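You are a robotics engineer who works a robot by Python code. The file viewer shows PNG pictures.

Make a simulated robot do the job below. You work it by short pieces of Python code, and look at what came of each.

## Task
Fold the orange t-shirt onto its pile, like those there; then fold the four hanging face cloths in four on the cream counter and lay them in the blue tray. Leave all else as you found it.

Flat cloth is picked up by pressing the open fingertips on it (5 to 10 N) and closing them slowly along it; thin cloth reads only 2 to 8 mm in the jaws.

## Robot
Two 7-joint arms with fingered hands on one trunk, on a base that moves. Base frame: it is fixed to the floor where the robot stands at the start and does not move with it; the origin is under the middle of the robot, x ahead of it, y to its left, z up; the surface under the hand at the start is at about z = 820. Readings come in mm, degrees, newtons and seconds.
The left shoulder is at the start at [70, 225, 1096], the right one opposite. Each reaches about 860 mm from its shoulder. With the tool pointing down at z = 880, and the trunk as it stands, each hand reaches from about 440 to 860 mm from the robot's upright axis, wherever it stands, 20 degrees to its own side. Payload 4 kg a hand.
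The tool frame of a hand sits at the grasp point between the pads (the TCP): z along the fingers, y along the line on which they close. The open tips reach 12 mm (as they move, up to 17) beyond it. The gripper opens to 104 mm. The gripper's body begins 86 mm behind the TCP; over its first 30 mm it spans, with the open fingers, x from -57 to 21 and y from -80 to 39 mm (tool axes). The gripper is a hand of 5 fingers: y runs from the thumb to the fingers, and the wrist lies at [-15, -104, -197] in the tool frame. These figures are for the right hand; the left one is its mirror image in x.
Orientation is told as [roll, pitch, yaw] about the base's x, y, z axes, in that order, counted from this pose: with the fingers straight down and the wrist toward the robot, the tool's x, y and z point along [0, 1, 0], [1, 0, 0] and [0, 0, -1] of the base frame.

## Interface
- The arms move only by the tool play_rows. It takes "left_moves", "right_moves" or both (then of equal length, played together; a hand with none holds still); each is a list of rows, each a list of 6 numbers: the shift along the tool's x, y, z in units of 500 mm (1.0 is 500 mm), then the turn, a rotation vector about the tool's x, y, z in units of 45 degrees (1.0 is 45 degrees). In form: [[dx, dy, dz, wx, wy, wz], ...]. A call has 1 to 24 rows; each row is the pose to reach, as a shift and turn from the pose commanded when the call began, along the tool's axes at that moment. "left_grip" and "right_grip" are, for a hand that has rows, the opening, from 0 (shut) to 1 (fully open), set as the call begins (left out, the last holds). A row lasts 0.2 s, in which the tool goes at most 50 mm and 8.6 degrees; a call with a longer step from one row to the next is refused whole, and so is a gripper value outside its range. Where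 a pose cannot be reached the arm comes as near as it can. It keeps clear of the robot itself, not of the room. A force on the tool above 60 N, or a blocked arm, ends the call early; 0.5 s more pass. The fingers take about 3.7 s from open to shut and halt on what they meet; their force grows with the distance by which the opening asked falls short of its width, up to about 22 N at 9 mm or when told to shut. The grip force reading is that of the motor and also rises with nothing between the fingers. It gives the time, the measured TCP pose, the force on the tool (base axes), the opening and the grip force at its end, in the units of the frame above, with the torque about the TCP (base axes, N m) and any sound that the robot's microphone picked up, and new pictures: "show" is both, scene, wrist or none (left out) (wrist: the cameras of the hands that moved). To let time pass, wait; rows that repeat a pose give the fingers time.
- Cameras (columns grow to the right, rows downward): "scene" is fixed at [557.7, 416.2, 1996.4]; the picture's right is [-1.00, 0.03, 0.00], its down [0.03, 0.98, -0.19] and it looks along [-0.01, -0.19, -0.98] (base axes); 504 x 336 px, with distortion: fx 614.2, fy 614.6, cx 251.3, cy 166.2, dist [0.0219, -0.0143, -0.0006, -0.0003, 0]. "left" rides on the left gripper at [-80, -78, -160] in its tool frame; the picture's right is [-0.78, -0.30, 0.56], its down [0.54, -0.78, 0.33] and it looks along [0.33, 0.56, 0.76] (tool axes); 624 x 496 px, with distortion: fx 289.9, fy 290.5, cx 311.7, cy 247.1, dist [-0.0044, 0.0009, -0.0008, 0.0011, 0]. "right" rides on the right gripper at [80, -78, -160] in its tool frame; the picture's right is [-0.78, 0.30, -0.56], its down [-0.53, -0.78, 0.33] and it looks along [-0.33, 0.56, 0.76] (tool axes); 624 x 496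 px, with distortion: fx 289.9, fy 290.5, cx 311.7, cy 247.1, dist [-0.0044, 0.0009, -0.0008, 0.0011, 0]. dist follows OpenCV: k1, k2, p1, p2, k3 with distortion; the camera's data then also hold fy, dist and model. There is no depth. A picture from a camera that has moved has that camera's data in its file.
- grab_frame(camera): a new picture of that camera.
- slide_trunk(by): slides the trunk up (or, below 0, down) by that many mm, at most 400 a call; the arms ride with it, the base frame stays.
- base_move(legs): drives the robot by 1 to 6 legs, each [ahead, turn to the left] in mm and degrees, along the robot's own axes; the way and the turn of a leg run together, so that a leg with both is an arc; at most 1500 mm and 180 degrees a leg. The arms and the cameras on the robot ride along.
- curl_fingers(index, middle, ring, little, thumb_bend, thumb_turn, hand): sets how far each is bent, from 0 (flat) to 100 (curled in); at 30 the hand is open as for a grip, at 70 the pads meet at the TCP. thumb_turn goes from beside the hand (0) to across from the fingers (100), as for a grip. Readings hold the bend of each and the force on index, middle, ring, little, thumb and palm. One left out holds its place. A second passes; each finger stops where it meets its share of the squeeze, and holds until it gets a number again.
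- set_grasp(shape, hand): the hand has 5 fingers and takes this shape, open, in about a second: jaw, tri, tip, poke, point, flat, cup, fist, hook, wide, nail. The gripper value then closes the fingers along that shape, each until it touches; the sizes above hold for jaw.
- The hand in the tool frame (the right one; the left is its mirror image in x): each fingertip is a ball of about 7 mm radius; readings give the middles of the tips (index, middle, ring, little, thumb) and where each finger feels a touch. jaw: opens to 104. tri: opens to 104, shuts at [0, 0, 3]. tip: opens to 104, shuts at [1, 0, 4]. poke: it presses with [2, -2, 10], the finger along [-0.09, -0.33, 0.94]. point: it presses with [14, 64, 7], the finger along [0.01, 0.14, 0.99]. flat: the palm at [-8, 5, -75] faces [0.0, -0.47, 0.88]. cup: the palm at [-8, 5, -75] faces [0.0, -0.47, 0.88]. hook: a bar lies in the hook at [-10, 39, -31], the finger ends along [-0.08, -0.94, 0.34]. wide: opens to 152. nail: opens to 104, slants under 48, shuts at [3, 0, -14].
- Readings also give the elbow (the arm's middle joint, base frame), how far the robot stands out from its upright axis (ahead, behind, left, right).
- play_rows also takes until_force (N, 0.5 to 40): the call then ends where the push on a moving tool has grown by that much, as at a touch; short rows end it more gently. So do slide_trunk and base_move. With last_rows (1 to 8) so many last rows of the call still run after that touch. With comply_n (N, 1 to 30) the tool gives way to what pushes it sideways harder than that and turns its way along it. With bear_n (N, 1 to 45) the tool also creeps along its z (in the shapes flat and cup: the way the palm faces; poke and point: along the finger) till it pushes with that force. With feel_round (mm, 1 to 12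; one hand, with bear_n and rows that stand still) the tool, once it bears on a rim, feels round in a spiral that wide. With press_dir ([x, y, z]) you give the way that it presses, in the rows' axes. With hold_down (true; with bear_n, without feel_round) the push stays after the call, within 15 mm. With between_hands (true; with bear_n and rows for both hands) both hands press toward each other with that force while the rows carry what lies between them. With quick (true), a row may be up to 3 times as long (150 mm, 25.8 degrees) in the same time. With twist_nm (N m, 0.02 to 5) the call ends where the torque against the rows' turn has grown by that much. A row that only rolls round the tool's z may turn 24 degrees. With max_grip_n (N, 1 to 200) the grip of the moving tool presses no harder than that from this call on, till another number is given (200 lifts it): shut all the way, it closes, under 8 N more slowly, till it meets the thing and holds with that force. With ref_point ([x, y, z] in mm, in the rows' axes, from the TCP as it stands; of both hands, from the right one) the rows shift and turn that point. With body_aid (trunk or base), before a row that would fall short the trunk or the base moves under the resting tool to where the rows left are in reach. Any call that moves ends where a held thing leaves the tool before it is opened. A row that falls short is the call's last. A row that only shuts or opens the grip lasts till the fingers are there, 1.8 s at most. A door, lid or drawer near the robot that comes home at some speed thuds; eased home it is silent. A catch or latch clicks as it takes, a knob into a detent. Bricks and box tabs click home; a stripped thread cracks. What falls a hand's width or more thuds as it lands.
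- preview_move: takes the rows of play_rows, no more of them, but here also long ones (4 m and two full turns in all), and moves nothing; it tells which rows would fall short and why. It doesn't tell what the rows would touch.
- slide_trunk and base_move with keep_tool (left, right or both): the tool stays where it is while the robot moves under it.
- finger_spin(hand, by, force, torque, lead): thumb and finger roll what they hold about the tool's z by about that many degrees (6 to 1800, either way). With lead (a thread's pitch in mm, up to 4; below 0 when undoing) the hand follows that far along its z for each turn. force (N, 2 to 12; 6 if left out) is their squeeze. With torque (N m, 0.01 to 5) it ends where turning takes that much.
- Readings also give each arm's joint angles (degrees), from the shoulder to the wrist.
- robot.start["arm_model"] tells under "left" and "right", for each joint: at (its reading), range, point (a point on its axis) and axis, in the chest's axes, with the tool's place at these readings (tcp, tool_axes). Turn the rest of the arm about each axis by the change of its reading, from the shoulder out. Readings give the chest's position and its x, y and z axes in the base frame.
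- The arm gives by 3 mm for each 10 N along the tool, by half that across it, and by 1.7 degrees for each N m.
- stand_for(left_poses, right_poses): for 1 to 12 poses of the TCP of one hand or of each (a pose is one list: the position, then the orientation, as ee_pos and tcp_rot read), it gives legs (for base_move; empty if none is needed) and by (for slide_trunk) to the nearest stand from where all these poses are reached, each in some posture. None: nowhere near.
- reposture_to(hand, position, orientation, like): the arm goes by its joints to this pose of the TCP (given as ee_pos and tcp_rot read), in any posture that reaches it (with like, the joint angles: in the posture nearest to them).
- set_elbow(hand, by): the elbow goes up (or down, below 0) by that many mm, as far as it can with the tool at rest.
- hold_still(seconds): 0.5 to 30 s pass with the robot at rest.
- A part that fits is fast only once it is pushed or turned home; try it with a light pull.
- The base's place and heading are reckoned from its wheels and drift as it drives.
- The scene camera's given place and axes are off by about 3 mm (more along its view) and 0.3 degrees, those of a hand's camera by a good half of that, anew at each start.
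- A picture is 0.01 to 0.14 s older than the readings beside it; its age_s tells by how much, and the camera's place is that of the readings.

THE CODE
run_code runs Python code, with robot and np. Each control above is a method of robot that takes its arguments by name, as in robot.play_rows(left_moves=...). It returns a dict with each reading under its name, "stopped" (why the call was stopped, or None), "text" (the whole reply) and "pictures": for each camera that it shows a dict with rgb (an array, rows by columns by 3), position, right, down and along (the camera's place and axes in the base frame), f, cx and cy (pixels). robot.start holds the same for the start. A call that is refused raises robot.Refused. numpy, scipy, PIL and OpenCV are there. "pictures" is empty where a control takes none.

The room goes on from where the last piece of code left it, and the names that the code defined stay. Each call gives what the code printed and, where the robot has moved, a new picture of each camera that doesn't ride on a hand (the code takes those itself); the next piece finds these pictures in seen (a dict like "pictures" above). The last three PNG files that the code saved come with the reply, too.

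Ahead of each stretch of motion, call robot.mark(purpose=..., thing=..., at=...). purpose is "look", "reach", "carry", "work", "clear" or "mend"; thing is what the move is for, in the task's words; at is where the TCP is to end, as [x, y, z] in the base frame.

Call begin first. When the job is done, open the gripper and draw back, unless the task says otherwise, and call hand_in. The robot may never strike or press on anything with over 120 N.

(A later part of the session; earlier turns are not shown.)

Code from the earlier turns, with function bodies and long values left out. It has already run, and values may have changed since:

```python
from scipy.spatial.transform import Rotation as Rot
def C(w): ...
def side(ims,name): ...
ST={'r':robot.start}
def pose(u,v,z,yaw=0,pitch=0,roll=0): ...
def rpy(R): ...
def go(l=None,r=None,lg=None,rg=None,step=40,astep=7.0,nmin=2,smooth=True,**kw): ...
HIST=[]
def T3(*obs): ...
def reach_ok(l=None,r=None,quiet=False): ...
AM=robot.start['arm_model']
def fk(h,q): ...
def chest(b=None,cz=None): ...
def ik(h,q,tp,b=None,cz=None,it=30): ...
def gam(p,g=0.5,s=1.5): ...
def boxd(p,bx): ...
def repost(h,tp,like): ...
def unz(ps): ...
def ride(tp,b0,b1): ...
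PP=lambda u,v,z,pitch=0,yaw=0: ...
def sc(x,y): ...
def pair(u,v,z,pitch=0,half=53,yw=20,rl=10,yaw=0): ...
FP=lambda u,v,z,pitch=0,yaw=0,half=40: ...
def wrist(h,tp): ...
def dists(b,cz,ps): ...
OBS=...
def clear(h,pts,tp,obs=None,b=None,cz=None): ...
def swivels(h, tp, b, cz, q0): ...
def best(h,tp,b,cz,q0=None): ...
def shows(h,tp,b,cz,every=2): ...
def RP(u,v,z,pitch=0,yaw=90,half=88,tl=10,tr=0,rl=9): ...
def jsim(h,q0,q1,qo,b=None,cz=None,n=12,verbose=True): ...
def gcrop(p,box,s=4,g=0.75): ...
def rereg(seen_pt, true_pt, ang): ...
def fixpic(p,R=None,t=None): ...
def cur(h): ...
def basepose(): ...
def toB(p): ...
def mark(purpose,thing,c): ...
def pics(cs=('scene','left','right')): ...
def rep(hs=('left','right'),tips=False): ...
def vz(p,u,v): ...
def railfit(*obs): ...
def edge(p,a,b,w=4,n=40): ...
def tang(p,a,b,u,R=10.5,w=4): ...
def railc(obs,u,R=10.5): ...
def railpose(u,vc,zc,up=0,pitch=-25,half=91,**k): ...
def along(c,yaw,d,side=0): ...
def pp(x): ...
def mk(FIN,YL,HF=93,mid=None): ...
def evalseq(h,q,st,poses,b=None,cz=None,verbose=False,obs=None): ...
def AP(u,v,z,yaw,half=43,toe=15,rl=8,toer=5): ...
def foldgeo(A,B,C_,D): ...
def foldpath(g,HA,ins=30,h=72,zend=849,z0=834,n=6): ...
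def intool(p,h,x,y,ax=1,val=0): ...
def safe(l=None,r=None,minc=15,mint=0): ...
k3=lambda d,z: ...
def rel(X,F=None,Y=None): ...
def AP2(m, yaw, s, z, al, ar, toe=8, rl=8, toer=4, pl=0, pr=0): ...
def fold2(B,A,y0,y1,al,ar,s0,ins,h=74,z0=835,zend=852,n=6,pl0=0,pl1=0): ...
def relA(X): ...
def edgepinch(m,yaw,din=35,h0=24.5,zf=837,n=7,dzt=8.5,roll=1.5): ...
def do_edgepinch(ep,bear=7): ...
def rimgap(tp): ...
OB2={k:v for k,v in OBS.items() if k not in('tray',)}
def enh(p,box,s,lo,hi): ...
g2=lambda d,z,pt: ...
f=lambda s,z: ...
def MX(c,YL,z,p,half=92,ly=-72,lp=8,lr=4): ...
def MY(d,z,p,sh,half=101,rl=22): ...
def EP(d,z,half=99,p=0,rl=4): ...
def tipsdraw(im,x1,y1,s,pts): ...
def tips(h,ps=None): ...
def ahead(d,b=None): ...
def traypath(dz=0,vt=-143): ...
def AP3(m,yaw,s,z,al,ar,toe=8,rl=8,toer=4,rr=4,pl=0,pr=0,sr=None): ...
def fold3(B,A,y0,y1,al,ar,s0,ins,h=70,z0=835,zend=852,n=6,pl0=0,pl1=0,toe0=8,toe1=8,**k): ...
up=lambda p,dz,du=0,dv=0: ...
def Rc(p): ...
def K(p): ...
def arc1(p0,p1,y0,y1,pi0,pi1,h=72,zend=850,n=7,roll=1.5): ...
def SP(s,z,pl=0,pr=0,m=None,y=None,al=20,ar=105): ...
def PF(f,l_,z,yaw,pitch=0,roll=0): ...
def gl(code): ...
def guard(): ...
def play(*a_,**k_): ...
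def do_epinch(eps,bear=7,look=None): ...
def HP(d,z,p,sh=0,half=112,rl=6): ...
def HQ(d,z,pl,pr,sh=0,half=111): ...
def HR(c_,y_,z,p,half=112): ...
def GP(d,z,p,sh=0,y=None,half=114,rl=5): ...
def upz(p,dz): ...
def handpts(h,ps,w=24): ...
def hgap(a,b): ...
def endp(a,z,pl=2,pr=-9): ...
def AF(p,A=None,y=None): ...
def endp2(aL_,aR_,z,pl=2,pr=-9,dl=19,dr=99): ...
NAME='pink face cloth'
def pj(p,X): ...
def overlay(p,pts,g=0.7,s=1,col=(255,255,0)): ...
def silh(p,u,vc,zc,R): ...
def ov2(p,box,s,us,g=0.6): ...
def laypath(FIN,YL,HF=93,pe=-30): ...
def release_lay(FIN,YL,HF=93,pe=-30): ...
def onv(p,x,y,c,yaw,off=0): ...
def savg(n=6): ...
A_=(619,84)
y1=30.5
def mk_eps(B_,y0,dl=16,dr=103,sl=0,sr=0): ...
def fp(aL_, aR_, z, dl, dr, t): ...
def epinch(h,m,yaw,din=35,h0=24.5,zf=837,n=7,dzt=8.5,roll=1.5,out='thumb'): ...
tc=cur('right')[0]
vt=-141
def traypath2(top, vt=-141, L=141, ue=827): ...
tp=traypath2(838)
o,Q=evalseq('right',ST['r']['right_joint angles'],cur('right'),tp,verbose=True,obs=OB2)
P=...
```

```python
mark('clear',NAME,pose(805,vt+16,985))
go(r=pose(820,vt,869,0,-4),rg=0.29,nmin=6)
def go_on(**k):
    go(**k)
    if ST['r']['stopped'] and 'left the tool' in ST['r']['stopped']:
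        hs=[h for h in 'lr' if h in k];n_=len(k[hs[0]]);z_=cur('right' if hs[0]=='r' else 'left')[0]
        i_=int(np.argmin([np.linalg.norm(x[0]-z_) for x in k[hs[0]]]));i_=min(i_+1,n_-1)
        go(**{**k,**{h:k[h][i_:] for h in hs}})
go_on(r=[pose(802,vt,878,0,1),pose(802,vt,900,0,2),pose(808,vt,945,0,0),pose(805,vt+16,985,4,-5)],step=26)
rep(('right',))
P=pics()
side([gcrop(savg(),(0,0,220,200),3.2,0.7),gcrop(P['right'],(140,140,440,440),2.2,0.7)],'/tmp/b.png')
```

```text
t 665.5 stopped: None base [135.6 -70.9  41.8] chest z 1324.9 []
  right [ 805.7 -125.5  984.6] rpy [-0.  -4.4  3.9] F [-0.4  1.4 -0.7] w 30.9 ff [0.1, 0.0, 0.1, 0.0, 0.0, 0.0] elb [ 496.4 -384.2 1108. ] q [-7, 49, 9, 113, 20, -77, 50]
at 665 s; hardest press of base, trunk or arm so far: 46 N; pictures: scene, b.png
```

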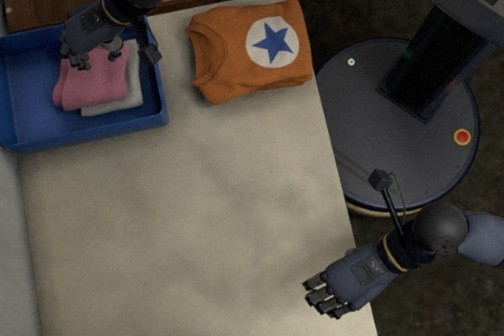

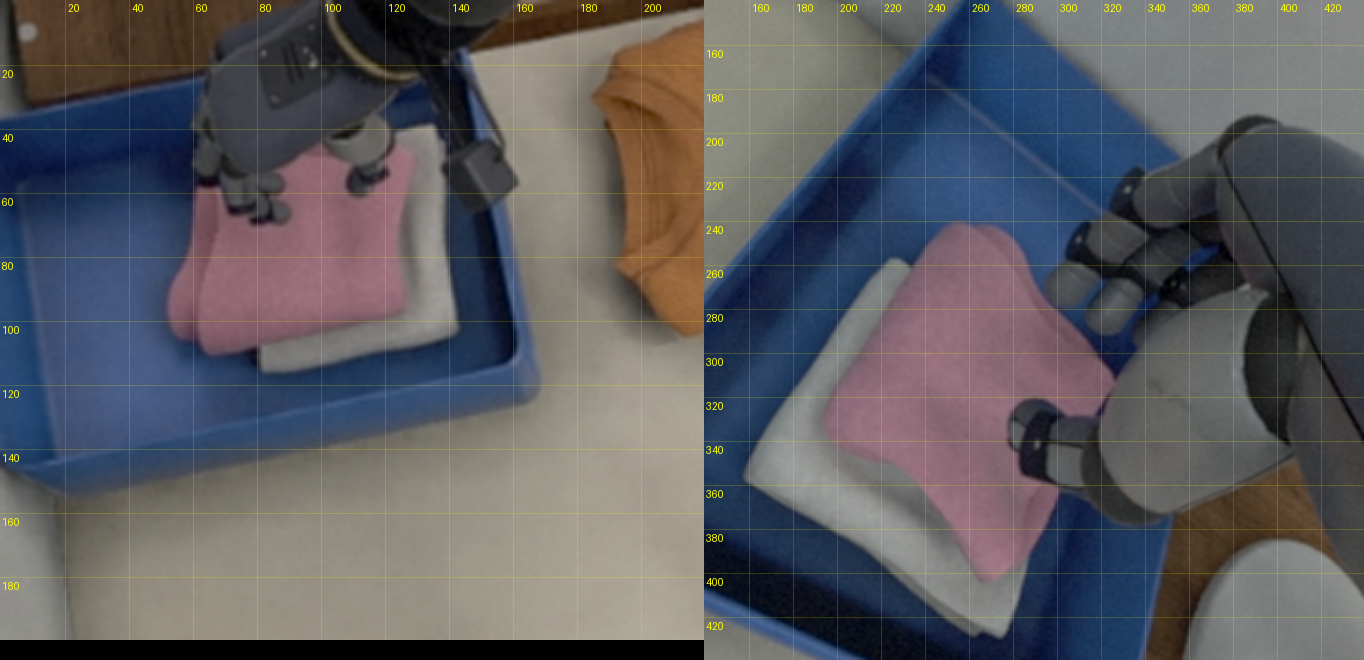

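```python
b0=basepose();print(b0)
rgs={h:np.array(AM[h]['range']) for h in ('left','right')}
rng=np.random.default_rng(0)
def sols(h,tp,b,cz,seeds,obs=None):
    out=[]
    for q0 in seeds:
        q,e,pts=ik(h,q0,tp,b,cz,it=60)
        if e<2:
            cl=clear(h,pts,tp,obs);k=min(cl,key=cl.get);mm=np.minimum(q-rgs[h][:,0],rgs[h][:,1]-q).min()
            out.append((round(mm),cl[k],k,np.round(q).astype(int).tolist(),np.round(pts[3]).astype(int).tolist()))
    return out
OB3={k:v for k,v in OBS.items() if k not in('upc','lowc')}
seedsL=[[139,27,-108,100,70,-97,96],[118,27,-124,114,48,-99,132],[80,10,-60,70,10,-90,40],[60,5,-35,80,-20,-100,40]]
seedsR=[[100,5,-60,42,95,-55,-15],[73,12,-48,64,80,-45,-15]]
for d in (150,190,230):
  for cz in (1326,1420):
    b=ahead(d)
    print('d',d,'cz',cz,np.round(b))
    for nm,zc,pit in (('purple',1382,-10),('green',1161,-5)):
        tp=railpose(818,456,zc,up=30,pitch=pit)
        sl=sols('left',tp[0],b,cz,seedsL,OB3);sr=sols('right',tp[1],b,cz,seedsR,OB3)
        print('  ',nm,'L',sorted(sl,key=lambda s:-min(s[0]*3,s[1]))[:1],'R',sorted(sr,key=lambda s:-min(s[0]*3,s[1]))[:1])
```

```text
[135.6 -70.9  41.8]
d 150 cz 1326 [247.  29.  42.]
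   purple L [(19, 16, 'torso', [127, -2, -102, 57, 81, -96, 91], [368, 395, 1522])] R []
   green L [(2, 21, 'lowr', [74, 0, -57, 77, 17, -113, 86], [401, 442, 1246])] R []
d 150 cz 1420 [247.  29.  42.]
   purple L [(22, 28, 'torso', [120, 2, -103, 70, 75, -93, 103], [372, 429, 1580])] R []
   green L [(9, 23, 'torso', [60, -2, -53, 77, 3, -106, 84], [384, 415, 1264])] R []
d 190 cz 1326 [277.  56.  42.]
   purple L [(15, 22, 'torso', [129, 2, -99, 68, 81, -100, 98], [379, 435, 1532])] R []
   green L [(27, -17, 'upr', [112, 6, -109, 87, 72, -88, 121], [398, 488, 1445])] R [(34, 21, 'back', [87, 18, -65, 36, 98, -71, -32], [773, 87, 1320])]
d 190 cz 1420 [277.  56.  42.]
   purple L [(20, 22, 'wall', [124, 4, -104, 80, 78, -95, 110], [384, 458, 1599])] R [(26, 21, 'back', [99, 15, -61, 28, 100, -77, -32], [763, 94, 1479])]
   green L [(2, 25, 'lowr', [57, 0, -55, 87, 4, -113, 87], [401, 447, 1250])] R [(34, 21, 'back', [79, 18, -65, 36, 98, -63, -37], [770, 82, 1366])]
d 230 cz 1326 [307.  82.  42.]
   purple L [(13, 18, 'wall', [133, 4, -99, 77, 85, -102, 104], [389, 462, 1549])] R [(31, 22, 'back', [107, 17, -61, 33, 100, -84, -24], [790, 103, 1429])]
   green L [(24, -37, 'wall', [114, 7, -108, 96, 74, -91, 127], [419, 517, 1455])] R [(47, 22, 'back', [84, 27, -66, 57, 97, -68, -21], [824, 60, 1304])]
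d 230 cz 1420 [307.  82.  42.]
   purple L [(17, -8, 'wall', [126, 6, -103, 89, 81, -98, 116], [401, 488, 1610])] R [(40, 21, 'back', [95, 26, -62, 52, 100, -75, -19], [821, 67, 1454])]
   green L [(4, -26, 'torso', [35, -19, -32, 96, -36, -110, 58], [428, 336, 1176])] R [(51, 21, 'back', [75, 28, -67, 57, 96, -60, -25], [819, 54, 1352])]
at 665 s; hardest press of base, trunk or arm so far: 46 N; pictures: none, as the robot has not moved
```

```python
def best(h,tps,b,cz,seeds,obs):
    res=[]
    for q0 in seeds:
        q=q0;mm=1e9;cw=1e9;kw='';okk=True
        for tp in tps:
            q,e,pts=ik(h,q,tp,b,cz,it=60)
            if e>2: okk=False;break
            cl=clear(h,pts,tp,obs);cl['torso']+=15;cl['back']+=20;k=min(cl,key=cl.get)
            if cl[k]<cw: cw,kw=cl[k],k
            mm=min(mm,np.minimum(q-rgs[h][:,0],rgs[h][:,1]-q).min())
        if okk: res.append((round(mm),cw,kw,np.round(q).astype(int).tolist(),np.round(pts[3]).astype(int).tolist()))
    return sorted(res,key=lambda s:-min(s[0]*4,s[1]))[:2]
for d in (170,200):
  for cz in (1326,1400):
    b=ahead(d)
    print('d',d,'cz',cz,np.round(b))
    for nm,zc,pit in (('purple',1382,-30),('green',1161,-30)):
        tps=[railpose(818,456,zc,up=u_,pitch=pit) for u_ in (45,0)]
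        print('  ',nm,'L',best('left',[t[0] for t in tps],b,cz,seedsL,OB3),'\n        R',best('right',[t[1] for t in tps],b,cz,seedsR,OB3)[:1])
```

```text
d 170 cz 1326 [262.  42.  42.]
   purple L [(13, 23, 'torso', [127, -2, -107, 76, 66, -100, 104], [384, 409, 1521]), (14, 21, 'torso', [129, -3, -109, 76, 69, -99, 105], [381, 403, 1528])] 
        R [(31, 41, 'back', [96, 19, -52, 33, 105, -67, -38], [761, 61, 1373])]
   green L [(5, 5, 'torso', [47, -14, -45, 84, -43, -105, 62], [408, 346, 1121]), (16, -15, 'upr', [110, -6, -121, 84, 57, -96, 128], [431, 425, 1426])] 
        R [(45, 41, 'back', [71, 25, -51, 47, 108, -52, -49], [767, 23, 1239])]
d 170 cz 1400 [262.  42.  42.]
   purple L [(13, 30, 'torso', [121, -2, -110, 82, 63, -100, 113], [397, 423, 1566]), (15, 27, 'torso', [123, -3, -113, 82, 65, -98, 114], [396, 416, 1575])] 
        R [(42, 41, 'back', [86, 24, -52, 44, 106, -61, -38], [773, 39, 1393])]
   green L [(14, 8, 'upr', [101, -9, -126, 81, 53, -95, 134], [447, 421, 1451]), (2, 8, 'lowr', [50, -5, -61, 81, -27, -107, 80], [389, 393, 1199])] 
        R [(40, 41, 'back', [65, 22, -49, 42, 111, -50, -59], [753, 31, 1282])]
d 200 cz 1326 [285.  62.  42.]
   purple L [(9, 24, 'torso', [129, -1, -106, 82, 68, -104, 108], [396, 431, 1531]), (6, 28, 'torso', [125, 0, -101, 82, 63, -108, 106], [402, 443, 1514])] 
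        R [(47, 41, 'back', [92, 27, -53, 50, 104, -64, -28], [801, 42, 1351])]
   green L [(2, -6, 'torso', [41, -17, -43, 91, -50, -106, 57], [420, 338, 1101]), (13, -17, 'upr', [111, -6, -121, 91, 59, -99, 133], [451, 444, 1434])] 
        R [(54, 41, 'back', [68, 31, -53, 61, 107, -49, -41], [796, 6, 1228])]
d 200 cz 1400 [285.  62.  42.]
   purple L [(9, 30, 'torso', [123, -1, -109, 88, 64, -104, 117], [412, 444, 1574]), (12, 27, 'torso', [125, -2, -112, 88, 67, -101, 118], [410, 435, 1585])] 
        R [(53, 41, 'back', [83, 30, -53, 58, 104, -58, -30], [806, 23, 1378])]
   green L [(3, 9, 'torso', [41, -8, -55, 87, -40, -107, 72], [396, 378, 1165]), (3, 7, 'torso', [40, -9, -54, 87, -41, -106, 71], [395, 373, 1162])] 
        R [(52, 41, 'back', [61, 29, -51, 56, 109, -46, -51], [782, 9, 1268])]
at 665 s; hardest press of base, trunk or arm so far: 46 N; pictures: none, as the robot has not moved
```

```python
print(len(HIST))
# find hand pictures taken from far behind the counter's edge
c=[]
for i,o in enumerate(HIST):
    for k,p in o.items():
        if k!='scene':
            x=C(p['position']);c.append((round((417-x[0])/(x[2]-785),2),i,k,np.round(x).tolist()))
c.sort(reverse=True);print(c[:12])
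sel=[c[0],c[3]]
side([gam(HIST[i][k],0.5,1.05) for _,i,k,_ in sel],'/tmp/a.png')
sp=robot.start['pictures'];print(sp.keys())
side([gam(sp[k],0.5,1.05) for k in ('left','right') if k in sp],'/tmp/b.png')
```

```text
205
[(np.float64(0.96), 39, 'left', [273.0, -103.0, 935.0]), (np.float64(0.95), 39, 'right', [273.0, -169.0, 937.0]), (np.float64(0.74), 40, 'right', [235.0, -165.0, 1032.0]), (np.float64(0.73), 40, 'left', [237.0, -97.0, 1031.0]), (np.float64(0.37), 71, 'left', [327.0, 150.0, 1029.0]), (np.float64(0.37), 70, 'left', [327.0, 150.0, 1029.0]), (np.float64(0.37), 69, 'left', [327.0, 150.0, 1029.0]), (np.float64(0.37), 68, 'left', [327.0, 150.0, 1029.0]), (np.float64(0.37), 67, 'left', [327.0, 150.0, 1029.0]), (np.float64(0.37), 66, 'left', [327.0, 150.0, 1029.0]), (np.float64(0.37), 63, 'left', [330.0, 265.0, 1024.0]), (np.float64(0.37), 61, 'left', [329.0, 265.0, 1024.0])]
dict_keys(['scene', 'right', 'left'])
at 665 s; hardest press of base, trunk or arm so far: 46 N; pictures: a.png, b.png
```

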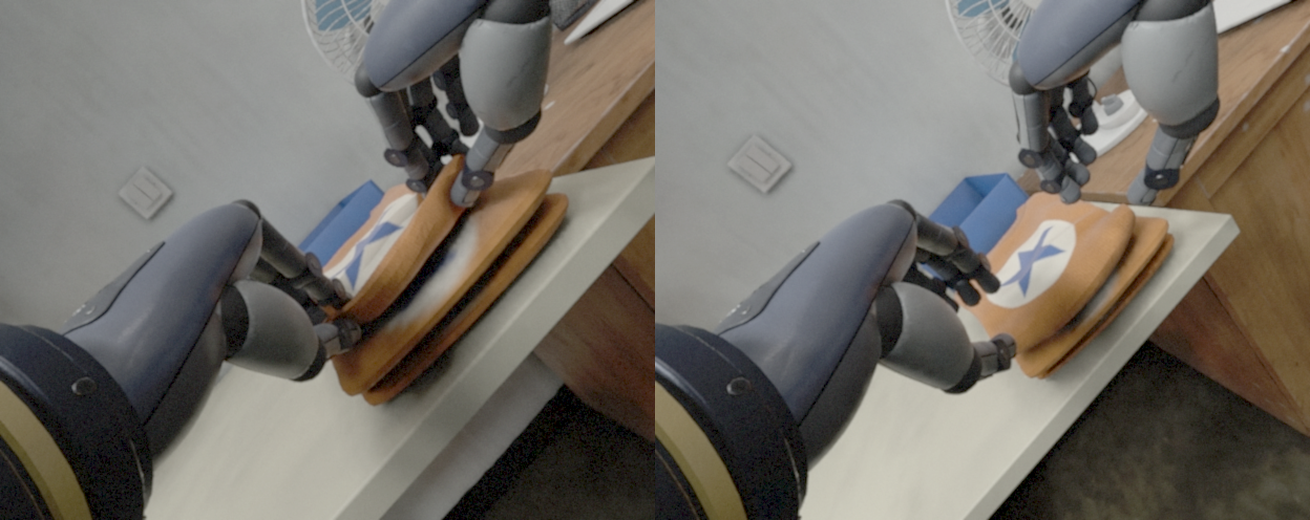

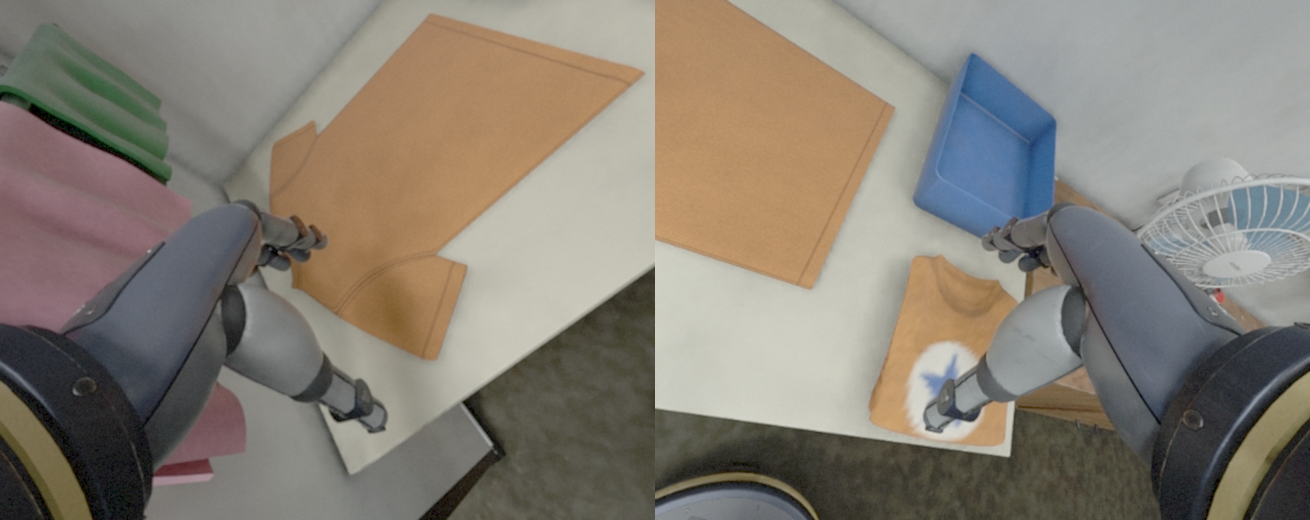

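```python
import itertools,time
t0=time.time()
def score(b,cz,pit=-28,um=818):
    out={}
    for nm,zc in (('purple',1382),('green',1161)):
        tps=[railpose(um,456,zc,up=u_,pitch=pit) for u_ in (40,0)]
        r_=best('right',[t[1] for t in tps],b,cz,seedsR[1:],OB3)
        if not r_: out[nm]=(-99,None,None);continue
        l_=best('left',[t[0] for t in tps],b,cz,[seedsL[0],seedsL[2],seedsL[3]],OB3)
        if not l_: out[nm]=(-98,None,None);continue
        out[nm]=(min(l_[0][0]*3,l_[0][1],r_[0][0]*3,r_[0][1]),l_[0],r_[0])
    return out
res=[]
for u,v,hd,cz in itertools.product((220,260,295),(0,60,120,180),(15,30,45,60),(1326,1420)):
    s=score(np.array([u,v,hd]),cz);res.append((min(s['purple'][0],s['green'][0]),s['purple'][0],s['green'][0],(u,v,hd,cz),s))
    if time.time()-t0>100: print('cut');break
res.sort(key=lambda x:-x[0])
for r_ in res[:8]: print(r_[:4],'\n    P',r_[4]['purple'][1:],'\n    G',r_[4]['green'][1:])
print(time.time()-t0)
```

```text
code17:22: RuntimeWarning: divide by zero encountered in scalar divide
  dq=np.degrees(J.T@np.linalg.solve(J@J.T+1e-3*np.eye(6),e));dq*=min(1,10/np.abs(dq).max())
(27, 31, 27, (260, 0, 45, 1420)) 
    P ((19, 31, 'torso', [120, -3, -114, 77, 63, -92, 111], [380, 388, 1576]), (32, 41, 'back', [86, 18, -41, 34, 94, -64, -41], [757, 52, 1411])) 
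    G ((9, 33, 'torso', [57, -3, -69, 74, -14, -101, 88], [373, 382, 1248]), (24, 41, 'back', [68, 14, -37, 26, 100, -54, -65], [734, 55, 1311]))
(22, 39, 22, (295, 0, 45, 1420)) 
    P ((19, 39, 'torso', [122, 2, -113, 87, 63, -94, 114], [390, 405, 1589]), (45, 41, 'back', [81, 22, -43, 50, 91, -62, -30], [801, 31, 1384])) 
    G ((19, 22, 'upr', [100, -4, -127, 84, 48, -90, 134], [443, 411, 1464]), (43, 41, 'back', [61, 20, -41, 45, 96, -49, -52], [772, 20, 1278]))
(14, 15, 14, (260, 0, 45, 1326)) 
    P ((17, 23, 'torso', [127, -3, -109, 69, 67, -93, 99], [367, 370, 1517]), (5, 43, 'back', [104, 9, -40, 7, 94, -71, -49], [718, 86, 1418])) 
    G ((8, 14, 'torso', [53, -12, -46, 79, -33, -102, 65], [395, 334, 1143]), (35, 41, 'back', [72, 19, -40, 37, 96, -57, -50], [752, 40, 1245]))
(12, 12, 15, (220, 60, 45, 1420)) 
    P ((4, 24, 'upr', [98, -12, -84, 65, 30, -109, 95], [395, 430, 1469]), (33, 41, 'back', [85, 25, -39, 35, 97, -69, -45], [734, 77, 1407])) 
    G ((7, 15, 'torso', [59, -14, -71, 62, -15, -101, 91], [375, 391, 1264]), (26, 41, 'back', [66, 21, -35, 28, 103, -59, -68], [712, 79, 1309]))
(12, 32, 12, (295, 0, 45, 1326)) 
    P ((18, 32, 'torso', [129, 2, -109, 79, 68, -95, 103], [373, 388, 1530]), (36, 41, 'back', [93, 17, -42, 38, 91, -68, -30], [789, 54, 1359])) 
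    G ((4, 21, 'torso', [50, -7, -48, 89, -31, -107, 63], [408, 352, 1129]), (46, 41, 'back', [68, 23, -42, 52, 93, -53, -39], [791, 16, 1221]))
(9, 18, 9, (260, 60, 45, 1420)) 
    P ((6, 30, 'wall', [110, -6, -98, 78, 50, -107, 108], [404, 450, 1530]), (46, 41, 'back', [79, 29, -40, 54, 95, -66, -33], [781, 49, 1377])) 
    G ((3, 22, 'torso', [56, -8, -72, 76, -16, -108, 90], [388, 416, 1244]), (47, 41, 'back', [58, 27, -38, 49, 100, -53, -55], [752, 37, 1273]))
(9, 9, 12, (295, 0, 60, 1326)) 
    P ((3, 15, 'torso', [105, -17, -72, 62, 29, -104, 80], [385, 373, 1410]), (41, 41, 'back', [85, 44, -38, 63, 90, -70, -17], [838, 53, 1318])) 
    G ((4, 17, 'torso', [66, -17, -69, 72, -8, -102, 80], [376, 366, 1208]), (63, 41, 'back', [55, 48, -36, 73, 95, -50, -29], [830, -2, 1208]))
(9, 9, 9, (295, 0, 60, 1420)) 
    P ((3, 11, 'upr', [86, -17, -68, 70, 10, -107, 79], [390, 383, 1407]), (50, 41, 'back', [71, 48, -37, 71, 92, -61, -20], [841, 23, 1358])) 
    G ((3, 22, 'torso', [91, -19, -118, 67, 40, -87, 120], [397, 374, 1418]), (64, 41, 'back', [46, 45, -35, 67, 100, -43, -41], [813, -4, 1265]))
6.658998489379883
at 665 s; hardest press of base, trunk or arm so far: 46 N; pictures: none, as the robot has not moved
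```

```python
import warnings;warnings.filterwarnings('ignore')
res=[];t0=time.time()
for u,v,hd,cz in itertools.product((270,295,320),(-50,-25,0,25),(28,35,42,50),(1380,1430)):
    if np.hypot(480-u,-268-v)<300: continue
    s=score(np.array([u,v,hd]),cz);res.append((min(s['purple'][0],s['green'][0]),s['purple'][0],s['green'][0],(u,v,hd,cz),s))
res.sort(key=lambda x:-x[0])
for r_ in res[:8]: print(r_[:4],'\n    P',r_[4]['purple'][1:],'\n    G',r_[4]['green'][1:])
print(time.time()-t0)
```

```text
(33, 33, 38, (295, -25, 50, 1430)) 
    P ((20, 33, 'torso', [119, -2, -113, 81, 61, -89, 111], [378, 376, 1585]), (49, 41, 'back', [79, 26, -42, 52, 90, -60, -29], [808, 26, 1386])) 
    G ((15, 38, 'torso', [97, -8, -127, 77, 46, -85, 130], [424, 380, 1459]), (43, 41, 'back', [59, 23, -39, 45, 97, -47, -52], [778, 17, 1284]))
(31, 31, 36, (270, -50, 50, 1430)) 
    P ((17, 31, 'torso', [117, -4, -114, 71, 60, -85, 106], [366, 347, 1570]), (28, 41, 'back', [86, 18, -41, 30, 92, -62, -42], [762, 43, 1422])) 
    G ((13, 36, 'torso', [95, -10, -127, 67, 46, -80, 124], [404, 349, 1446]), (12, 41, 'back', [71, 12, -35, 14, 102, -52, -72], [733, 61, 1341]))
(29, 29, 31, (295, 0, 50, 1430)) 
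    P ((18, 29, 'torso', [120, -4, -113, 82, 62, -91, 113], [384, 390, 1589]), (51, 41, 'back', [76, 31, -41, 59, 90, -61, -26], [817, 26, 1376])) 
    G ((12, 31, 'upr', [98, -11, -127, 78, 48, -88, 131], [432, 394, 1461]), (51, 41, 'back', [56, 28, -39, 53, 97, -47, -49], [785, 12, 1274]))
(28, 28, 37, (270, -50, 50, 1380)) 
    P ((17, 28, 'torso', [121, -5, -112, 68, 63, -86, 100], [360, 338, 1540]), (20, 41, 'back', [93, 15, -41, 22, 92, -65, -43], [751, 56, 1415])) 
    G ((15, 37, 'torso', [101, -8, -124, 71, 49, -82, 121], [396, 354, 1429]), (26, 41, 'back', [70, 17, -38, 28, 98, -53, -58], [749, 39, 1288]))
(28, 41, 28, (295, -25, 42, 1430)) 
    P ((19, 50, 'torso', [121, 8, -116, 89, 61, -93, 115], [390, 401, 1593]), (32, 41, 'back', [85, 11, -43, 34, 92, -60, -39], [774, 36, 1416])) 
    G ((19, 28, 'upr', [99, 2, -128, 86, 46, -89, 134], [443, 405, 1469]), (20, 41, 'back', [68, 6, -39, 22, 99, -51, -66], [746, 45, 1323]))
(27, 27, 33, (270, -25, 50, 1430)) 
    P ((16, 27, 'torso', [118, -6, -113, 73, 61, -88, 108], [371, 362, 1575]), (40, 41, 'back', [82, 24, -41, 42, 92, -62, -36], [778, 39, 1401])) 
    G ((11, 33, 'torso', [95, -12, -127, 69, 47, -83, 126], [411, 365, 1449]), (32, 41, 'back', [63, 20, -37, 34, 100, -51, -60], [751, 38, 1303]))
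(27, 34, 27, (320, 0, 50, 1430)) 
    P ((20, 34, 'torso', [122, -1, -112, 89, 62, -93, 116], [392, 402, 1598]), (52, 41, 'back', [74, 32, -42, 66, 88, -59, -20], [844, 17, 1367])) 
    G ((15, 27, 'upr', [99, -7, -127, 85, 47, -90, 135], [445, 408, 1469]), (53, 41, 'back', [53, 30, -41, 61, 94, -44, -42], [810, -3, 1266]))
(25, 41, 25, (295, -25, 42, 1380)) 
    P ((19, 47, 'torso', [125, 8, -113, 86, 64, -94, 109], [380, 394, 1563]), (25, 41, 'back', [92, 9, -42, 27, 92, -64, -39], [765, 47, 1405])) 
    G ((10, 25, 'torso', [43, -2, -45, 89, -34, -100, 66], [390, 327, 1151]), (30, 41, 'back', [70, 10, -41, 32, 96, -52, -54], [759, 30, 1280]))
2.837782382965088
at 665 s; hardest press of base, trunk or arm so far: 46 N; pictures: none, as the robot has not moved
```

```python
res=[]
for u,v,hd,cz in itertools.product((270,285,300),(-55,-40,-25,-10),(45,50,55),(1326,1360)):
    if np.hypot(480-u,-268-v)<296: continue
    s=score(np.array([u,v,hd]),cz);res.append((min(s['purple'][0],s['green'][0]),s['purple'][0],s['green'][0],(u,v,hd,cz),s))
res.sort(key=lambda x:-x[0])
for r_ in res[:4]+[x for x in res if x[3][3]==1326][:4]: print(r_[:4],'\n    P',r_[4]['purple'][1:],'\n    G',r_[4]['green'][1:])
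```

```text
(28, 28, 30, (285, -40, 50, 1360)) 
    P ((19, 28, 'torso', [124, -3, -110, 72, 64, -88, 101], [362, 349, 1536]), (33, 41, 'back', [91, 20, -42, 35, 90, -65, -33], [780, 47, 1381])) 
    G ((10, 37, 'torso', [63, -3, -66, 77, -10, -101, 81], [373, 363, 1217]), (41, 41, 'back', [67, 22, -40, 43, 94, -51, -46], [776, 20, 1253]))
(24, 24, 35, (270, -40, 50, 1360)) 
    P ((16, 24, 'torso', [122, -5, -110, 67, 64, -87, 99], [360, 341, 1530]), (22, 41, 'back', [94, 17, -41, 24, 91, -66, -40], [755, 58, 1400])) 
    G ((15, 35, 'torso', [103, -8, -122, 72, 51, -84, 121], [396, 361, 1423]), (34, 41, 'back', [69, 20, -39, 36, 96, -53, -52], [759, 31, 1264]))
(24, 25, 24, (285, -40, 50, 1326)) 
    P ((18, 25, 'torso', [126, -3, -109, 68, 66, -88, 96], [359, 341, 1513]), (25, 41, 'back', [97, 17, -42, 27, 90, -68, -35], [768, 58, 1380])) 
    G ((8, 33, 'lowr', [66, -3, -64, 78, -8, -103, 79], [380, 368, 1199]), (43, 41, 'back', [70, 23, -41, 45, 93, -53, -42], [782, 19, 1233]))
(24, 26, 24, (285, -25, 50, 1360)) 
    P ((18, 26, 'torso', [124, -4, -110, 73, 65, -89, 102], [365, 359, 1539]), (39, 41, 'back', [89, 23, -42, 41, 90, -66, -30], [790, 46, 1370])) 
    G ((8, 35, 'torso', [62, -4, -67, 78, -10, -102, 82], [377, 373, 1215]), (46, 41, 'back', [65, 25, -40, 48, 94, -51, -44], [782, 17, 1245]))
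(24, 25, 24, (285, -40, 50, 1326)) 
    P ((18, 25, 'torso', [126, -3, -109, 68, 66, -88, 96], [359, 341, 1513]), (25, 41, 'back', [97, 17, -42, 27, 90, -68, -35], [768, 58, 1380])) 
    G ((8, 33, 'lowr', [66, -3, -64, 78, -8, -103, 79], [380, 368, 1199]), (43, 41, 'back', [70, 23, -41, 45, 93, -53, -42], [782, 19, 1233]))
(21, 34, 21, (285, -25, 45, 1326)) 
    P ((21, 34, 'torso', [128, 3, -110, 75, 66, -92, 100], [366, 369, 1522]), (12, 41, 'back', [101, 8, -41, 14, 92, -68, -43], [742, 68, 1405])) 
    G ((8, 21, 'torso', [51, -8, -44, 85, -32, -102, 62], [401, 327, 1131]), (37, 41, 'back', [72, 17, -42, 39, 94, -54, -46], [770, 26, 1241]))
(21, 38, 21, (300, -25, 45, 1326)) 
    P ((20, 38, 'torso', [129, 5, -110, 80, 67, -93, 101], [369, 376, 1527]), (27, 41, 'back', [96, 12, -42, 29, 91, -67, -34], [776, 53, 1377])) 
    G ((7, 23, 'torso', [49, -6, -44, 89, -32, -104, 61], [406, 331, 1124]), (41, 41, 'back', [70, 18, -43, 46, 92, -53, -41], [787, 16, 1231]))
(18, 18, 24, (270, -25, 50, 1326)) 
    P ((14, 18, 'torso', [125, -7, -108, 64, 67, -89, 96], [359, 342, 1510]), (23, 41, 'back', [97, 18, -41, 25, 91, -69, -38], [758, 66, 1382])) 
    G ((8, 33, 'torso', [67, -6, -65, 75, -8, -103, 80], [379, 370, 1204]), (42, 41, 'back', [70, 25, -40, 44, 95, -55, -44], [771, 26, 1234]))
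at 665 s; hardest press of base, trunk or arm so far: 46 N; pictures: none, as the robot has not moved
```

```python
S_=np.array([287,-36,50.]);S2=np.array([287,-36,36.]);CZ=1345
F3=(756,190);Y3=26
OB4={k:v for k,v in OB2.items() if k!='upc'}
lay=[RP(*along(F3,Y3,d),z,p,Y3,half=96) for d,z,p in ((165,990,-42),(125,960,-40),(80,915,-36),(20,850,-30),(0,841,-30),(-33,848,-26))]
Bq=along(F3,Y3,-22,122);Aq=along(F3,Y3,-22,-122);print(Bq,Aq)
eLq,eRq=mk_eps(Bq,Y3)
_A,_y=A_,y1;A_,y1=Aq,Y3
fl=[fp(130,131,903,19,95,0.5),fp(40,40,852,19,95,1),fp(10,14,860,19,97,1)]
A_,y1=_A,_y
mq=along(Aq,Y3,0,65);epq=epinch('right',mq,Y3,din=42,h0=28.5,zf=837.6,n=7,dzt=9.8)
print('left');evalseq('left',[32,15,-50,100,-26,-60,55],lay[0][0],[x[0] for x in lay]+[pose(*along(Bq,Y3,10,-10),890,-10,-8),eLq[0],eLq[-1]]+[x[0] for x in fl],b=S2,cz=CZ,verbose=True,obs=OB4)
print('right');evalseq('right',[22,22,-16,100,10,-40,20],lay[0][1],[x[1] for x in lay]+[pose(*along(F3,Y3,70,20),895,80,0),eRq[0],eRq[-1]]+[x[1] for x in fl]+[upz(epq[0],40),epq[-1],pose(*along(mq,Y3,70),995,22,-30)]+traypath2(850)[1:],b=S2,cz=CZ,verbose=True,obs=OB4);
```

```text
(np.float64(682.7452510731509), np.float64(290.00870841913866)) (np.float64(789.7078108896858), np.float64(70.7029611221419))
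left
   l [862. 349. 990.] (0, 34, 35, 'torso') [36, 11, -53, 73, -25, -23, 62] [ 347.  347. 1089.]
   l [826. 331. 960.] (0, 35, 37, 'torso') [30, 14, -53, 79, -27, -25, 63] [ 315.  341. 1071.]
   l [786. 311. 915.] (0, 38, 40, 'torso') [24, 16, -53, 82, -29, -26, 63] [ 283.  331. 1056.]
   l [732. 285. 850.] (0, 39, 44, 'torso') [16, 17, -53, 83, -32, -25, 65] [ 246.  313. 1042.]
   l [714. 276. 841.] (0, 40, 46, 'torso') [13, 18, -52, 84, -35, -25, 66] [ 229.  304. 1036.]
   l [684. 262. 848.] (0, 43, 52, 'torso') [12, 22, -56, 92, -27, -32, 63] [ 210.  321. 1043.]
   l [696. 285. 890.] (0, 47, -4, 'lowr') [50, 32, -85, 93, 32, -34, 32] [ 299.  446. 1160.]
   l [704. 290. 834.] (0, 30, -33, 'lowr') [60, 23, -101, 68, 109, -24, -60] [ 361.  435. 1185.]
   l [715. 279. 834.] (0, 45, -24, 'lowr') [50, 24, -87, 64, 119, -27, -80] [ 336.  419. 1146.]
   l [750. 196. 903.] (0, 25, -18, 'lowr') [79, 11, -122, 77, 98, -12, -21] [ 443.  411. 1270.]
   l [789. 115. 852.] (0, 13, 16, 'torso') [72, -10, -126, 56, 98, -18, -14] [ 500.  306. 1237.]
   l [802.  88. 860.] (0, 9, 9, 'torso') [72, -14, -125, 52, 98, -20, -13] [ 509.  283. 1237.]
right
   r [946. 176. 990.] (0, 28, 25, 'torso') [9, 5, -5, 93, -15, -23, 28] [ 549. -158. 1023.]
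   r [910. 159. 960.] (0, 27, 22, 'torso') [2, 4, -5, 96, -17, -22, 28] [ 513. -174. 1016.]
   r [870. 139. 915.] (0, 25, 19, 'torso') [-5, 2, -4, 98, -18, -21, 28] [ 476. -190. 1015.]
   r [816. 112. 850.] (0, 23, 7, 'torso') [-12, 0, -4, 96, -20, -17, 29] [ 433. -206. 1018.]
   r [798. 104. 841.] (0, 22, 1, 'torso') [-16, -1, -3, 97, -21, -15, 28] [ 414. -210. 1022.]
   r [768.  89. 848.] (0, 22, 2, 'torso') [-20, 0, -5, 104, -19, -21, 28] [ 397. -231. 1028.]
   r [810. 239. 895.] (0, 26, 13, 'torso') [34, 22, -44, 79, 44, -56, -12] [ 691. -155. 1095.]
   r [780. 325. 834.] (0, 18, 15, 'torso') [53, -5, -48, 22, 70, -56, -69] [ 670.   16. 1160.]
   r [787. 307. 834.] (0, 13, 11, 'torso') [57, -8, -54, 15, 64, -58, -63] [ 664.   39. 1180.]
   r [818. 230. 903.] (0, 23, 22, 'torso') [45, 20, -47, 62, 72, -67, -55] [ 721. -121. 1130.]
   r [858. 148. 852.] (0, 44, 48, 'back') [36, 26, -37, 53, 88, -66, -81] [ 710. -173. 1112.]
   r [871. 126. 860.] (0, 47, 35, 'back') [36, 29, -36, 54, 90, -68, -82] [ 715. -188. 1117.]
   r [773. 135. 876.] (0, 27, -17, 'fan') [-5, 4, -18, 106, -20, -59, 33] [ 479. -194. 1015.]
   r [791. 144. 836.] (0, 11, -52, 'torso') [-13, -12, -3, 89, -79, -12, 70] [ 392. -151. 1026.]
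   r [824. 160. 995.] (0, 13, -50, 'torso') [-2, -4, -16, 113, -37, -53, 33] [ 466. -151. 1015.]
   r [ 872. -135. 1095.] (0, 5, -21, 'torso') [-26, 11, 16, 139, -31, -47, 43] [ 414. -303. 1045.]
   r [ 958. -141. 1017.] (0, 8, 41, 'torso') [-16, 12, 19, 115, -34, -32, 49] [ 464. -279. 1030.]
   r [ 948. -141.  993.] (0, 29, 37, 'torso') [-17, 9, 19, 114, -37, -29, 51] [ 449. -270. 1029.]
   r [ 915. -141.  969.] (0, 27, 37, 'torso') [-21, 9, 17, 117, -33, -34, 49] [ 429. -284. 1035.]
   r [ 878. -141.  930.] (0, 25, 39, 'torso') [-25, 12, 14, 119, -24, -43, 46] [ 423. -305. 1044.]
   r [ 843. -141.  896.] (0, 25, 45, 'torso') [-26, 15, 12, 119, -13, -54, 43] [ 431. -322. 1051.]
   r [ 827. -141.  878.] (0, 25, 51, 'torso') [-25, 17, 11, 119, -7, -60, 41] [ 440. -326. 1052.]
at 665 s; hardest press of base, trunk or arm so far: 46 N; pictures: none, as the robot has not moved
```

```python
def simfold(b,cz,F3,Y3,top=850,verbose=True):
    global A_,y1
    lay=[RP(*along(F3,Y3,d),z,p,Y3,half=96) for d,z,p in ((165,990,-42),(125,960,-40),(80,915,-34),(20,850,-28),(0,841,-27),(-33,848,-23))]
    Bq=along(F3,Y3,-22,122);Aq=along(F3,Y3,-22,-122);print(np.round(Bq),np.round(Aq))
    eLq,eRq=mk_eps(Bq,Y3)
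    _A,_y=A_,y1;A_,y1=Aq,Y3
    fl=[fp(130,131,903,19,95,0.5),fp(40,40,852,19,95,1),fp(10,14,860,19,97,1)]
    A_,y1=_A,_y
    mq=along(Aq,Y3,0,65);epq=epinch('right',mq,Y3,din=42,h0=28.5,zf=837.6,n=7,dzt=9.8)
    print('left');evalseq('left',[32,15,-50,100,-26,-60,55],lay[0][0],[x[0] for x in lay[::2]]+[pose(*along(Bq,Y3,10,-10),890,Y3-40,-8),eLq[0],eLq[-1]]+[x[0] for x in fl],b=b,cz=cz,verbose=True,obs=OB4)
    print('right');evalseq('right',[12,18,-16,100,-20,-35,40],lay[0][1],[x[1] for x in lay]+[pose(*along(F3,Y3,70,20),895,Y3+50,0),eRq[0],eRq[-1]]+[x[1] for x in fl]+[upz(epq[0],40),epq[-1],pose(*along(mq,Y3,70),995,22,-30)]+traypath2(top)[1::2],b=b,cz=cz,verbose=True,obs=OB4)
S3=ahead(-150,S_);print(S3)
simfold(S3,1335,(580,188),40)
```

```text
[ 190.6 -150.9   50. ]
[485. 267.] [642.  80.]
left
   l [645. 368. 990.] (0, 37, 41, 'torso') [37, 14, -53, 76, -22, -24, 60] [ 144.  244. 1082.]
   l [580. 313. 915.] (0, 38, 42, 'torso') [26, 19, -55, 86, -22, -29, 61] [  88.  222. 1056.]
   l [518. 262. 841.] (0, 43, 51, 'torso') [16, 22, -55, 88, -26, -29, 63] [  43.  190. 1038.]
   l [499. 266. 890.] (0, 47, 60, 'torso') [57, 35, -93, 94, 38, -29, 30] [  83.  339. 1181.]
   l [506. 272. 834.] (0, 3, 57, 'torso') [82, 13, -144, 71, 35, 15, 46] [ 218.  332. 1273.]
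   l [519. 264. 834.] (0, 7, 59, 'torso') [75, 18, -134, 68, 34, 20, 38] [ 190.  336. 1237.]
   l [573. 192. 903.] (0, 8, 45, 'torso') [90, 5, -139, 81, 41, 3, 50] [ 263.  310. 1318.]
   l [630. 123. 852.] (0, 2, 19, 'torso') [77, -9, -131, 61, 99, -15, -9] [ 317.  242. 1251.]
   l [650. 100. 860.] (0, 10, 13, 'torso') [77, -13, -131, 58, 100, -16, -8] [ 330.  223. 1251.]
right
   r [768. 221. 990.] (0, 34, 38, 'torso') [10, 11, -14, 95, -25, -28, 45] [ 504. -223. 1019.]
   r [737. 195. 960.] (0, 33, 35, 'torso') [3, 10, -13, 98, -27, -27, 46] [ 473. -248. 1011.]
   r [703. 166. 915.] (0, 33, 35, 'torso') [-3, 10, -14, 101, -27, -29, 46] [ 450. -275. 1009.]
   r [657. 127. 850.] (0, 31, 25, 'pile') [-11, 8, -13, 99, -30, -26, 48] [ 410. -301. 1010.]
   r [642. 114. 841.] (0, 30, 14, 'pile') [-14, 7, -13, 100, -31, -25, 48] [ 396. -311. 1012.]
   r [616.  93. 848.] (0, 31, 17, 'pile') [-18, 9, -15, 107, -28, -32, 46] [ 392. -335. 1018.]
   r [621. 248. 895.] (0, 35, 29, 'pile') [36, 22, -48, 82, 41, -56, -1] [ 618. -166. 1091.]
   r [570. 324. 834.] (0, 19, 16, 'torso') [53, -4, -53, 26, 72, -56, -64] [ 554.  -11. 1149.]
   r [581. 309. 834.] (0, 16, 13, 'torso') [57, -7, -59, 21, 66, -60, -57] [ 544.    7. 1166.]
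   r [630. 242. 903.] (0, 24, 24, 'torso') [47, 21, -51, 64, 74, -66, -52] [ 639. -127. 1128.]
   r [689. 172. 852.] (0, 46, 60, 'torso') [37, 28, -41, 57, 90, -63, -78] [ 641. -188. 1107.]
   r [707. 153. 860.] (0, 50, 50, 'fan') [37, 31, -40, 58, 92, -65, -79] [ 649. -201. 1112.]
   r [610. 139. 876.] (0, 31, 8, 'fan') [-2, 8, -24, 107, -21, -63, 39] [ 438. -261. 1006.]
   r [625. 151. 836.] (0, 23, -25, 'torso') [-11, 0, -18, 91, -73, -27, 77] [ 373. -272. 1007.]
   r [653. 175. 995.] (0, 9, -52, 'torso') [0, -14, -18, 108, -59, -60, 44] [ 353. -174. 1016.]
   r [ 872. -135. 1095.] (1, 10, -52, 'torso') [-10, 13, 21, 128, -33, -55, 42] [ 445. -323. 1016.]
   r [ 948. -141.  993.] (0, 19, 45, 'torso') [-5, 13, 24, 102, -41, -36, 54] [ 466. -301. 1015.]
   r [ 878. -141.  930.] (0, 35, 44, 'torso') [-11, 12, 21, 108, -26, -50, 46] [ 439. -326. 1017.]
   r [ 827. -141.  878.] (0, 35, 45, 'torso') [-11, 14, 20, 108, -9, -66, 39] [ 447. -333. 1019.]
at 665 s; hardest press of base, trunk or arm so far: 46 N; pictures: none, as the robot has not moved
```

```python
def TS(ps,b1,b2):
    Rz=Rot.from_euler('z',b2[2]-b1[2],degrees=True).as_matrix()
    return (Rz@(ps[0]-np.array([b1[0],b1[1],0]))+np.array([b2[0],b2[1],0]),Rz@ps[1])
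def drive(b,legs,n=8):
    out=[np.array(b,float)]
    for d,a in legs:
        for i in range(n):
            x=out[-1].copy();h_=np.radians(x[2]+a/n/2);x[0]+=d/n*np.cos(h_);x[1]+=d/n*np.sin(h_);x[2]+=a/n;out.append(x)
    return out
b0=basepose()
TPs=RP(690,305,1390,-30,78,half=91)
TP0=[TS(x,S_,b0) for x in TPs];print([np.round(x[0]) for x in TP0],[rpy(x[1]) for x in TP0])
Rw=[pose(770,-40,1100,20,-15,3),pose(700,90,1280,52,-26,7),TP0[1]]
o,QR=evalseq('right',ST['r']['right_joint angles'],cur('right'),Rw,verbose=True)
qL,e,pts=ik('left',[124,-3,-110,90,64,-88,110],TP0[0]);print(np.round(qL),e,np.round(pts[3]),clear('left',pts,TP0[0]))
legs=[[0,-33],[156,8],[0,33.2]]
path=drive(b0,legs);print(np.round(path[-1],1))
for h,q,tp in (('left',qL,TP0[0]),('right',QR[-1],TP0[1])):
    worst={}
    for b in path:
        t_=TS(tp,b0,b);_,e,pts=ik(h,q,t_,b)
        for k,v in clear(h,pts,t_).items(): worst[k]=min(worst.get(k,1e9),v)
    print(h,{k:v for k,v in worst.items() if v<120})
print('cab',min(np.hypot(480-b[0],-268-b[1]) for b in path))
```

```text
[array([ 498.,  241., 1390.]), array([ 669.,  178., 1390.])] [array([ -3.3, -29.5,  58.3]), array([  9. , -30. ,  69.8])]
   r [ 770.  -40. 1100.] (0, 15, 57, 'fan') [1, 53, 7, 129, 26, -80, 46] [ 530. -374. 1126.]
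   r [ 700.   90. 1280.] (0, 12, 20, 'fan') [40, 52, -7, 128, 55, -81, 32] [ 620. -287. 1182.]
   r [ 669.  178. 1390.] (0, 18, 16, 'fan') [67, 38, -18, 110, 67, -84, 20] [ 657. -174. 1239.]
[140.  11. -99. 113.  73. -98. 113.] 0.00556645707877019 [ 170.  318. 1572.] {'wall': 209, 'lowc': 432, 'upc': 335, 'counter': 576, 'back': 513, 'tray': 606, 'fan': 469, 'cab': 745, 'upr': 244, 'pile': 542, 'trayL': 606, 'trayR': 673, 'lowr': 369, 'torso': 33}
[287.6 -36.4  50. ]
left {'torso': 33}
right {'fan': -55, 'torso': 94}
cab 301.06451122199024
at 665 s; hardest press of base, trunk or arm so far: 46 N; pictures: none, as the robot has not moved
```

```python
TR=pose(655,150,1150,45,-35,6)
Rw=[pose(760,-20,1060,18,-18,2),TR]
o,QR=evalseq('right',ST['r']['right_joint angles'],cur('right'),Rw,verbose=True)
for h,q,tp in (('right',QR[-1],TR),):
    worst={}
    for b in path:
        t_=TS(tp,b0,b);_,e,pts=ik(h,q,t_,b)
        for k,v in clear(h,pts,t_).items(): worst[k]=min(worst.get(k,1e9),v)
    print(h,{k:v for k,v in worst.items() if v<120})
hv=railpose(818,456,1382,up=50,pitch=-28)
print(TS(TR,b0,S_)[0])
evalseq('right',QR[-1],TS(TR,b0,S_),[pose(830,310,1330,75,-32,8),pose(890,380,1425,87,-29,9),hv[1]],b=S_,cz=1350,verbose=True,obs=OBS)
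evalseq('left',qL,TPs[0],[pose(690,375,1425,76,-29,-4),hv[0]],b=S_,cz=1350,verbose=True,obs=OBS);
```

```text
r [ 760.  -20. 1060.] (0, 15, 60, 'fan') [-1, 47, -1, 129, 11, -77, 50] [ 511. -359. 1098.]
   r [ 655.  150. 1150.] (0, 8, 87, 'torso') [17, 37, -21, 136, 8, -68, 42] [ 539. -271. 1075.]
right {'tray': 102, 'fan': -20, 'trayR': 103, 'torso': 87}
[ 769.5  256.8 1150. ]
   r [ 830.  310. 1330.] (0, 11, 57, 'fan') [54, 43, -21, 108, 62, -67, 15] [ 808. -107. 1221.]
   r [ 890.  380. 1425.] (0, 39, 50, 'back') [82, 29, -27, 64, 77, -76, -14] [ 808.    1. 1329.]
   r [ 909.  431. 1429.] (0, 35, 21, 'back') [93, 19, -29, 37, 78, -74, -29] [ 781.   51. 1385.]
   l [ 690.  375. 1425.] (0, 18, 13, 'torso') [134, -1, -105, 85, 71, -95, 105] [ 336.  329. 1574.]
   l [ 727.  431. 1429.] (0, 18, 10, 'torso') [129, -5, -108, 68, 69, -90, 96] [ 362.  329. 1552.]
at 665 s; hardest press of base, trunk or arm so far: 46 N; pictures: none, as the robot has not moved
```

```python
def sweep(h,q,tp,b0,path):
    worst={}
    for b in path:
        t_=TS(tp,b0,b);_,e,pts=ik(h,q,t_,b)
        for k,v in clear(h,pts,t_).items(): worst[k]=min(worst.get(k,1e9),v)
    return {k:v for k,v in worst.items() if v<120}
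for TR in (pose(640,190,1080,40,-38,6),pose(660,170,1060,32,-40,5)):
    Rw=[pose(765,-10,1030,14,-20,2),TR]
    o,QR=evalseq('right',ST['r']['right_joint angles'],cur('right'),Rw,verbose=True)
    for legs in ([[0,-33],[156,8],[0,33.2]],[[0,-42],[157,26],[0,24.2]],[[0,-50],[159,42],[0,16.2]]):
        path=drive(b0,legs);print(np.round(path[-1],1),sweep('right',QR[-1],TR,b0,path))
```

```text
r [ 765.  -10. 1030.] (0, 19, 62, 'fan') [0, 42, -6, 125, 1, -75, 54] [ 497. -342. 1077.]
   r [ 640.  190. 1080.] (0, 15, 68, 'torso') [11, 27, -31, 127, -16, -60, 49] [ 488. -247. 1035.]
[287.6 -36.4  50. ] {'tray': 74, 'fan': 35, 'pile': 80, 'trayR': 87, 'torso': 68}
[287.4 -36.4  50. ] {'tray': 74, 'fan': 35, 'pile': 80, 'trayR': 87, 'torso': 68}
[287.3 -36.5  50. ] {'tray': 74, 'fan': 34, 'pile': 80, 'trayR': 87, 'torso': 68}
   r [ 765.  -10. 1030.] (0, 19, 62, 'fan') [0, 42, -6, 125, 1, -75, 54] [ 497. -342. 1077.]
   r [ 660.  170. 1060.] (1, 16, 64, 'torso') [7, 25, -30, 125, -29, -61, 55] [ 466. -252. 1026.]
[287.6 -36.4  50. ] {'tray': 76, 'fan': 51, 'pile': 71, 'trayR': 89, 'torso': 64}
[287.4 -36.4  50. ] {'tray': 76, 'fan': 51, 'pile': 71, 'trayR': 90, 'torso': 64}
[287.3 -36.5  50. ] {'tray': 76, 'fan': 51, 'pile': 71, 'trayR': 90, 'torso': 64}
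at 665 s; hardest press of base, trunk or arm so far: 46 N; pictures: none, as the robot has not moved
```

```python
def jsweep(h,q0,q1,n=20):
    o,Rz=chest();worst={};P_=[]
    for t in np.linspace(0,1,n):
        q=np.array(q0)*(1-t)+np.array(q1)*t;p,R,pts,axs=fk(h,q);pts=pts@Rz.T+o;tp=(Rz@p+o,Rz@R);P_.append(np.round(tp[0]).astype(int).tolist())
        for k,v in clear(h,pts,tp).items(): worst[k]=min(worst.get(k,1e9),v)
        for k,bx in OBS.items(): worst['tcp_'+k]=min(worst.get('tcp_'+k,1e9),round(float(boxd(tp[0][None],bx).min())-50))
    return {k:v for k,v in worst.items() if v<90},P_[::3]
TL=(TP0[0][0]+[-5,0,0],TP0[0][1])
qL,e,pts=ik('left',[130,8,-103,110,66,-98,113],TL);print(np.round(qL),e,np.round(pts[3]))
print(jsweep('left',ST['r']['left_joint angles'],qL))
```

```text
[ 137.   12.  -96.  114.   72. -101.  112.] 0.04957577471080804 [ 175.  329. 1562.]
({'torso': 36}, [[512, 321, 990], [552, 303, 1068], [572, 281, 1141], [574, 261, 1207], [563, 247, 1265], [540, 240, 1319], [506, 240, 1372]])
at 665 s; hardest press of base, trunk or arm so far: 46 N; pictures: none, as the robot has not moved
```

```python
NAME='purple face cloth'
hv=railpose(818,456,1382,up=50,pitch=-28)
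mark('reach',NAME,hv[1])
repost('left',TL,qL);rep(('left',))
TR=pose(660,170,1060,32,-40,5);Rw=[pose(765,-10,1030,14,-20,2),TR]
if safe(None,Rw,minc=20):
    go(r=Rw,rg=0.31,step=44);rep(('right',))
    b1=basepose();path=drive(b1,[[0,-30],[155.6,2],[0,36.2]]);print(np.round(path[-1],1))
    print(sweep('right',ST['r']['right_joint angles'],cur('right'),b1,path),sweep('left',ST['r']['left_joint angles'],cur('left'),b1,path))
```

```text
t 669.1 stopped: None base [135.6 -70.9  41.8] chest z 1324.7 []
  left [ 492.5  240.9 1390.1] rpy [ -3.1 -29.5  58.4] F [0.3 1.2 1.2] w 31.6 ff [0.0, 0.0, 0.0, 0.1, 0.1, 0.0] elb [ 177.2  332.3 1556. ] q [135, 12, -95, 113, 71, -102, 111]
right end q [7, 25, -30, 124, -29, -61, 55] elb [ 467. -252. 1026.] err 0 {}
t 671.4 stopped: None base [135.6 -70.9  41.8] chest z 1326.0 []
  right [ 659.   170.  1059.2] rpy [  4.8 -40.2  32.2] F [-1.6  1.3  1.2] w 32.3 ff [0.0, 0.0, 0.1, 0.1, 0.0, 0.0] elb [ 461.8 -252.3 1026. ] q [7, 25, -30, 124, -29, -60, 55]
[287.4 -36.5  50. ]
{'tray': 78, 'fan': 55, 'pile': 71, 'trayR': 91, 'torso': 63} {'wall': 112, 'torso': 37}
at 671 s; hardest press of base, trunk or arm so far: 46 N; pictures: scene
```

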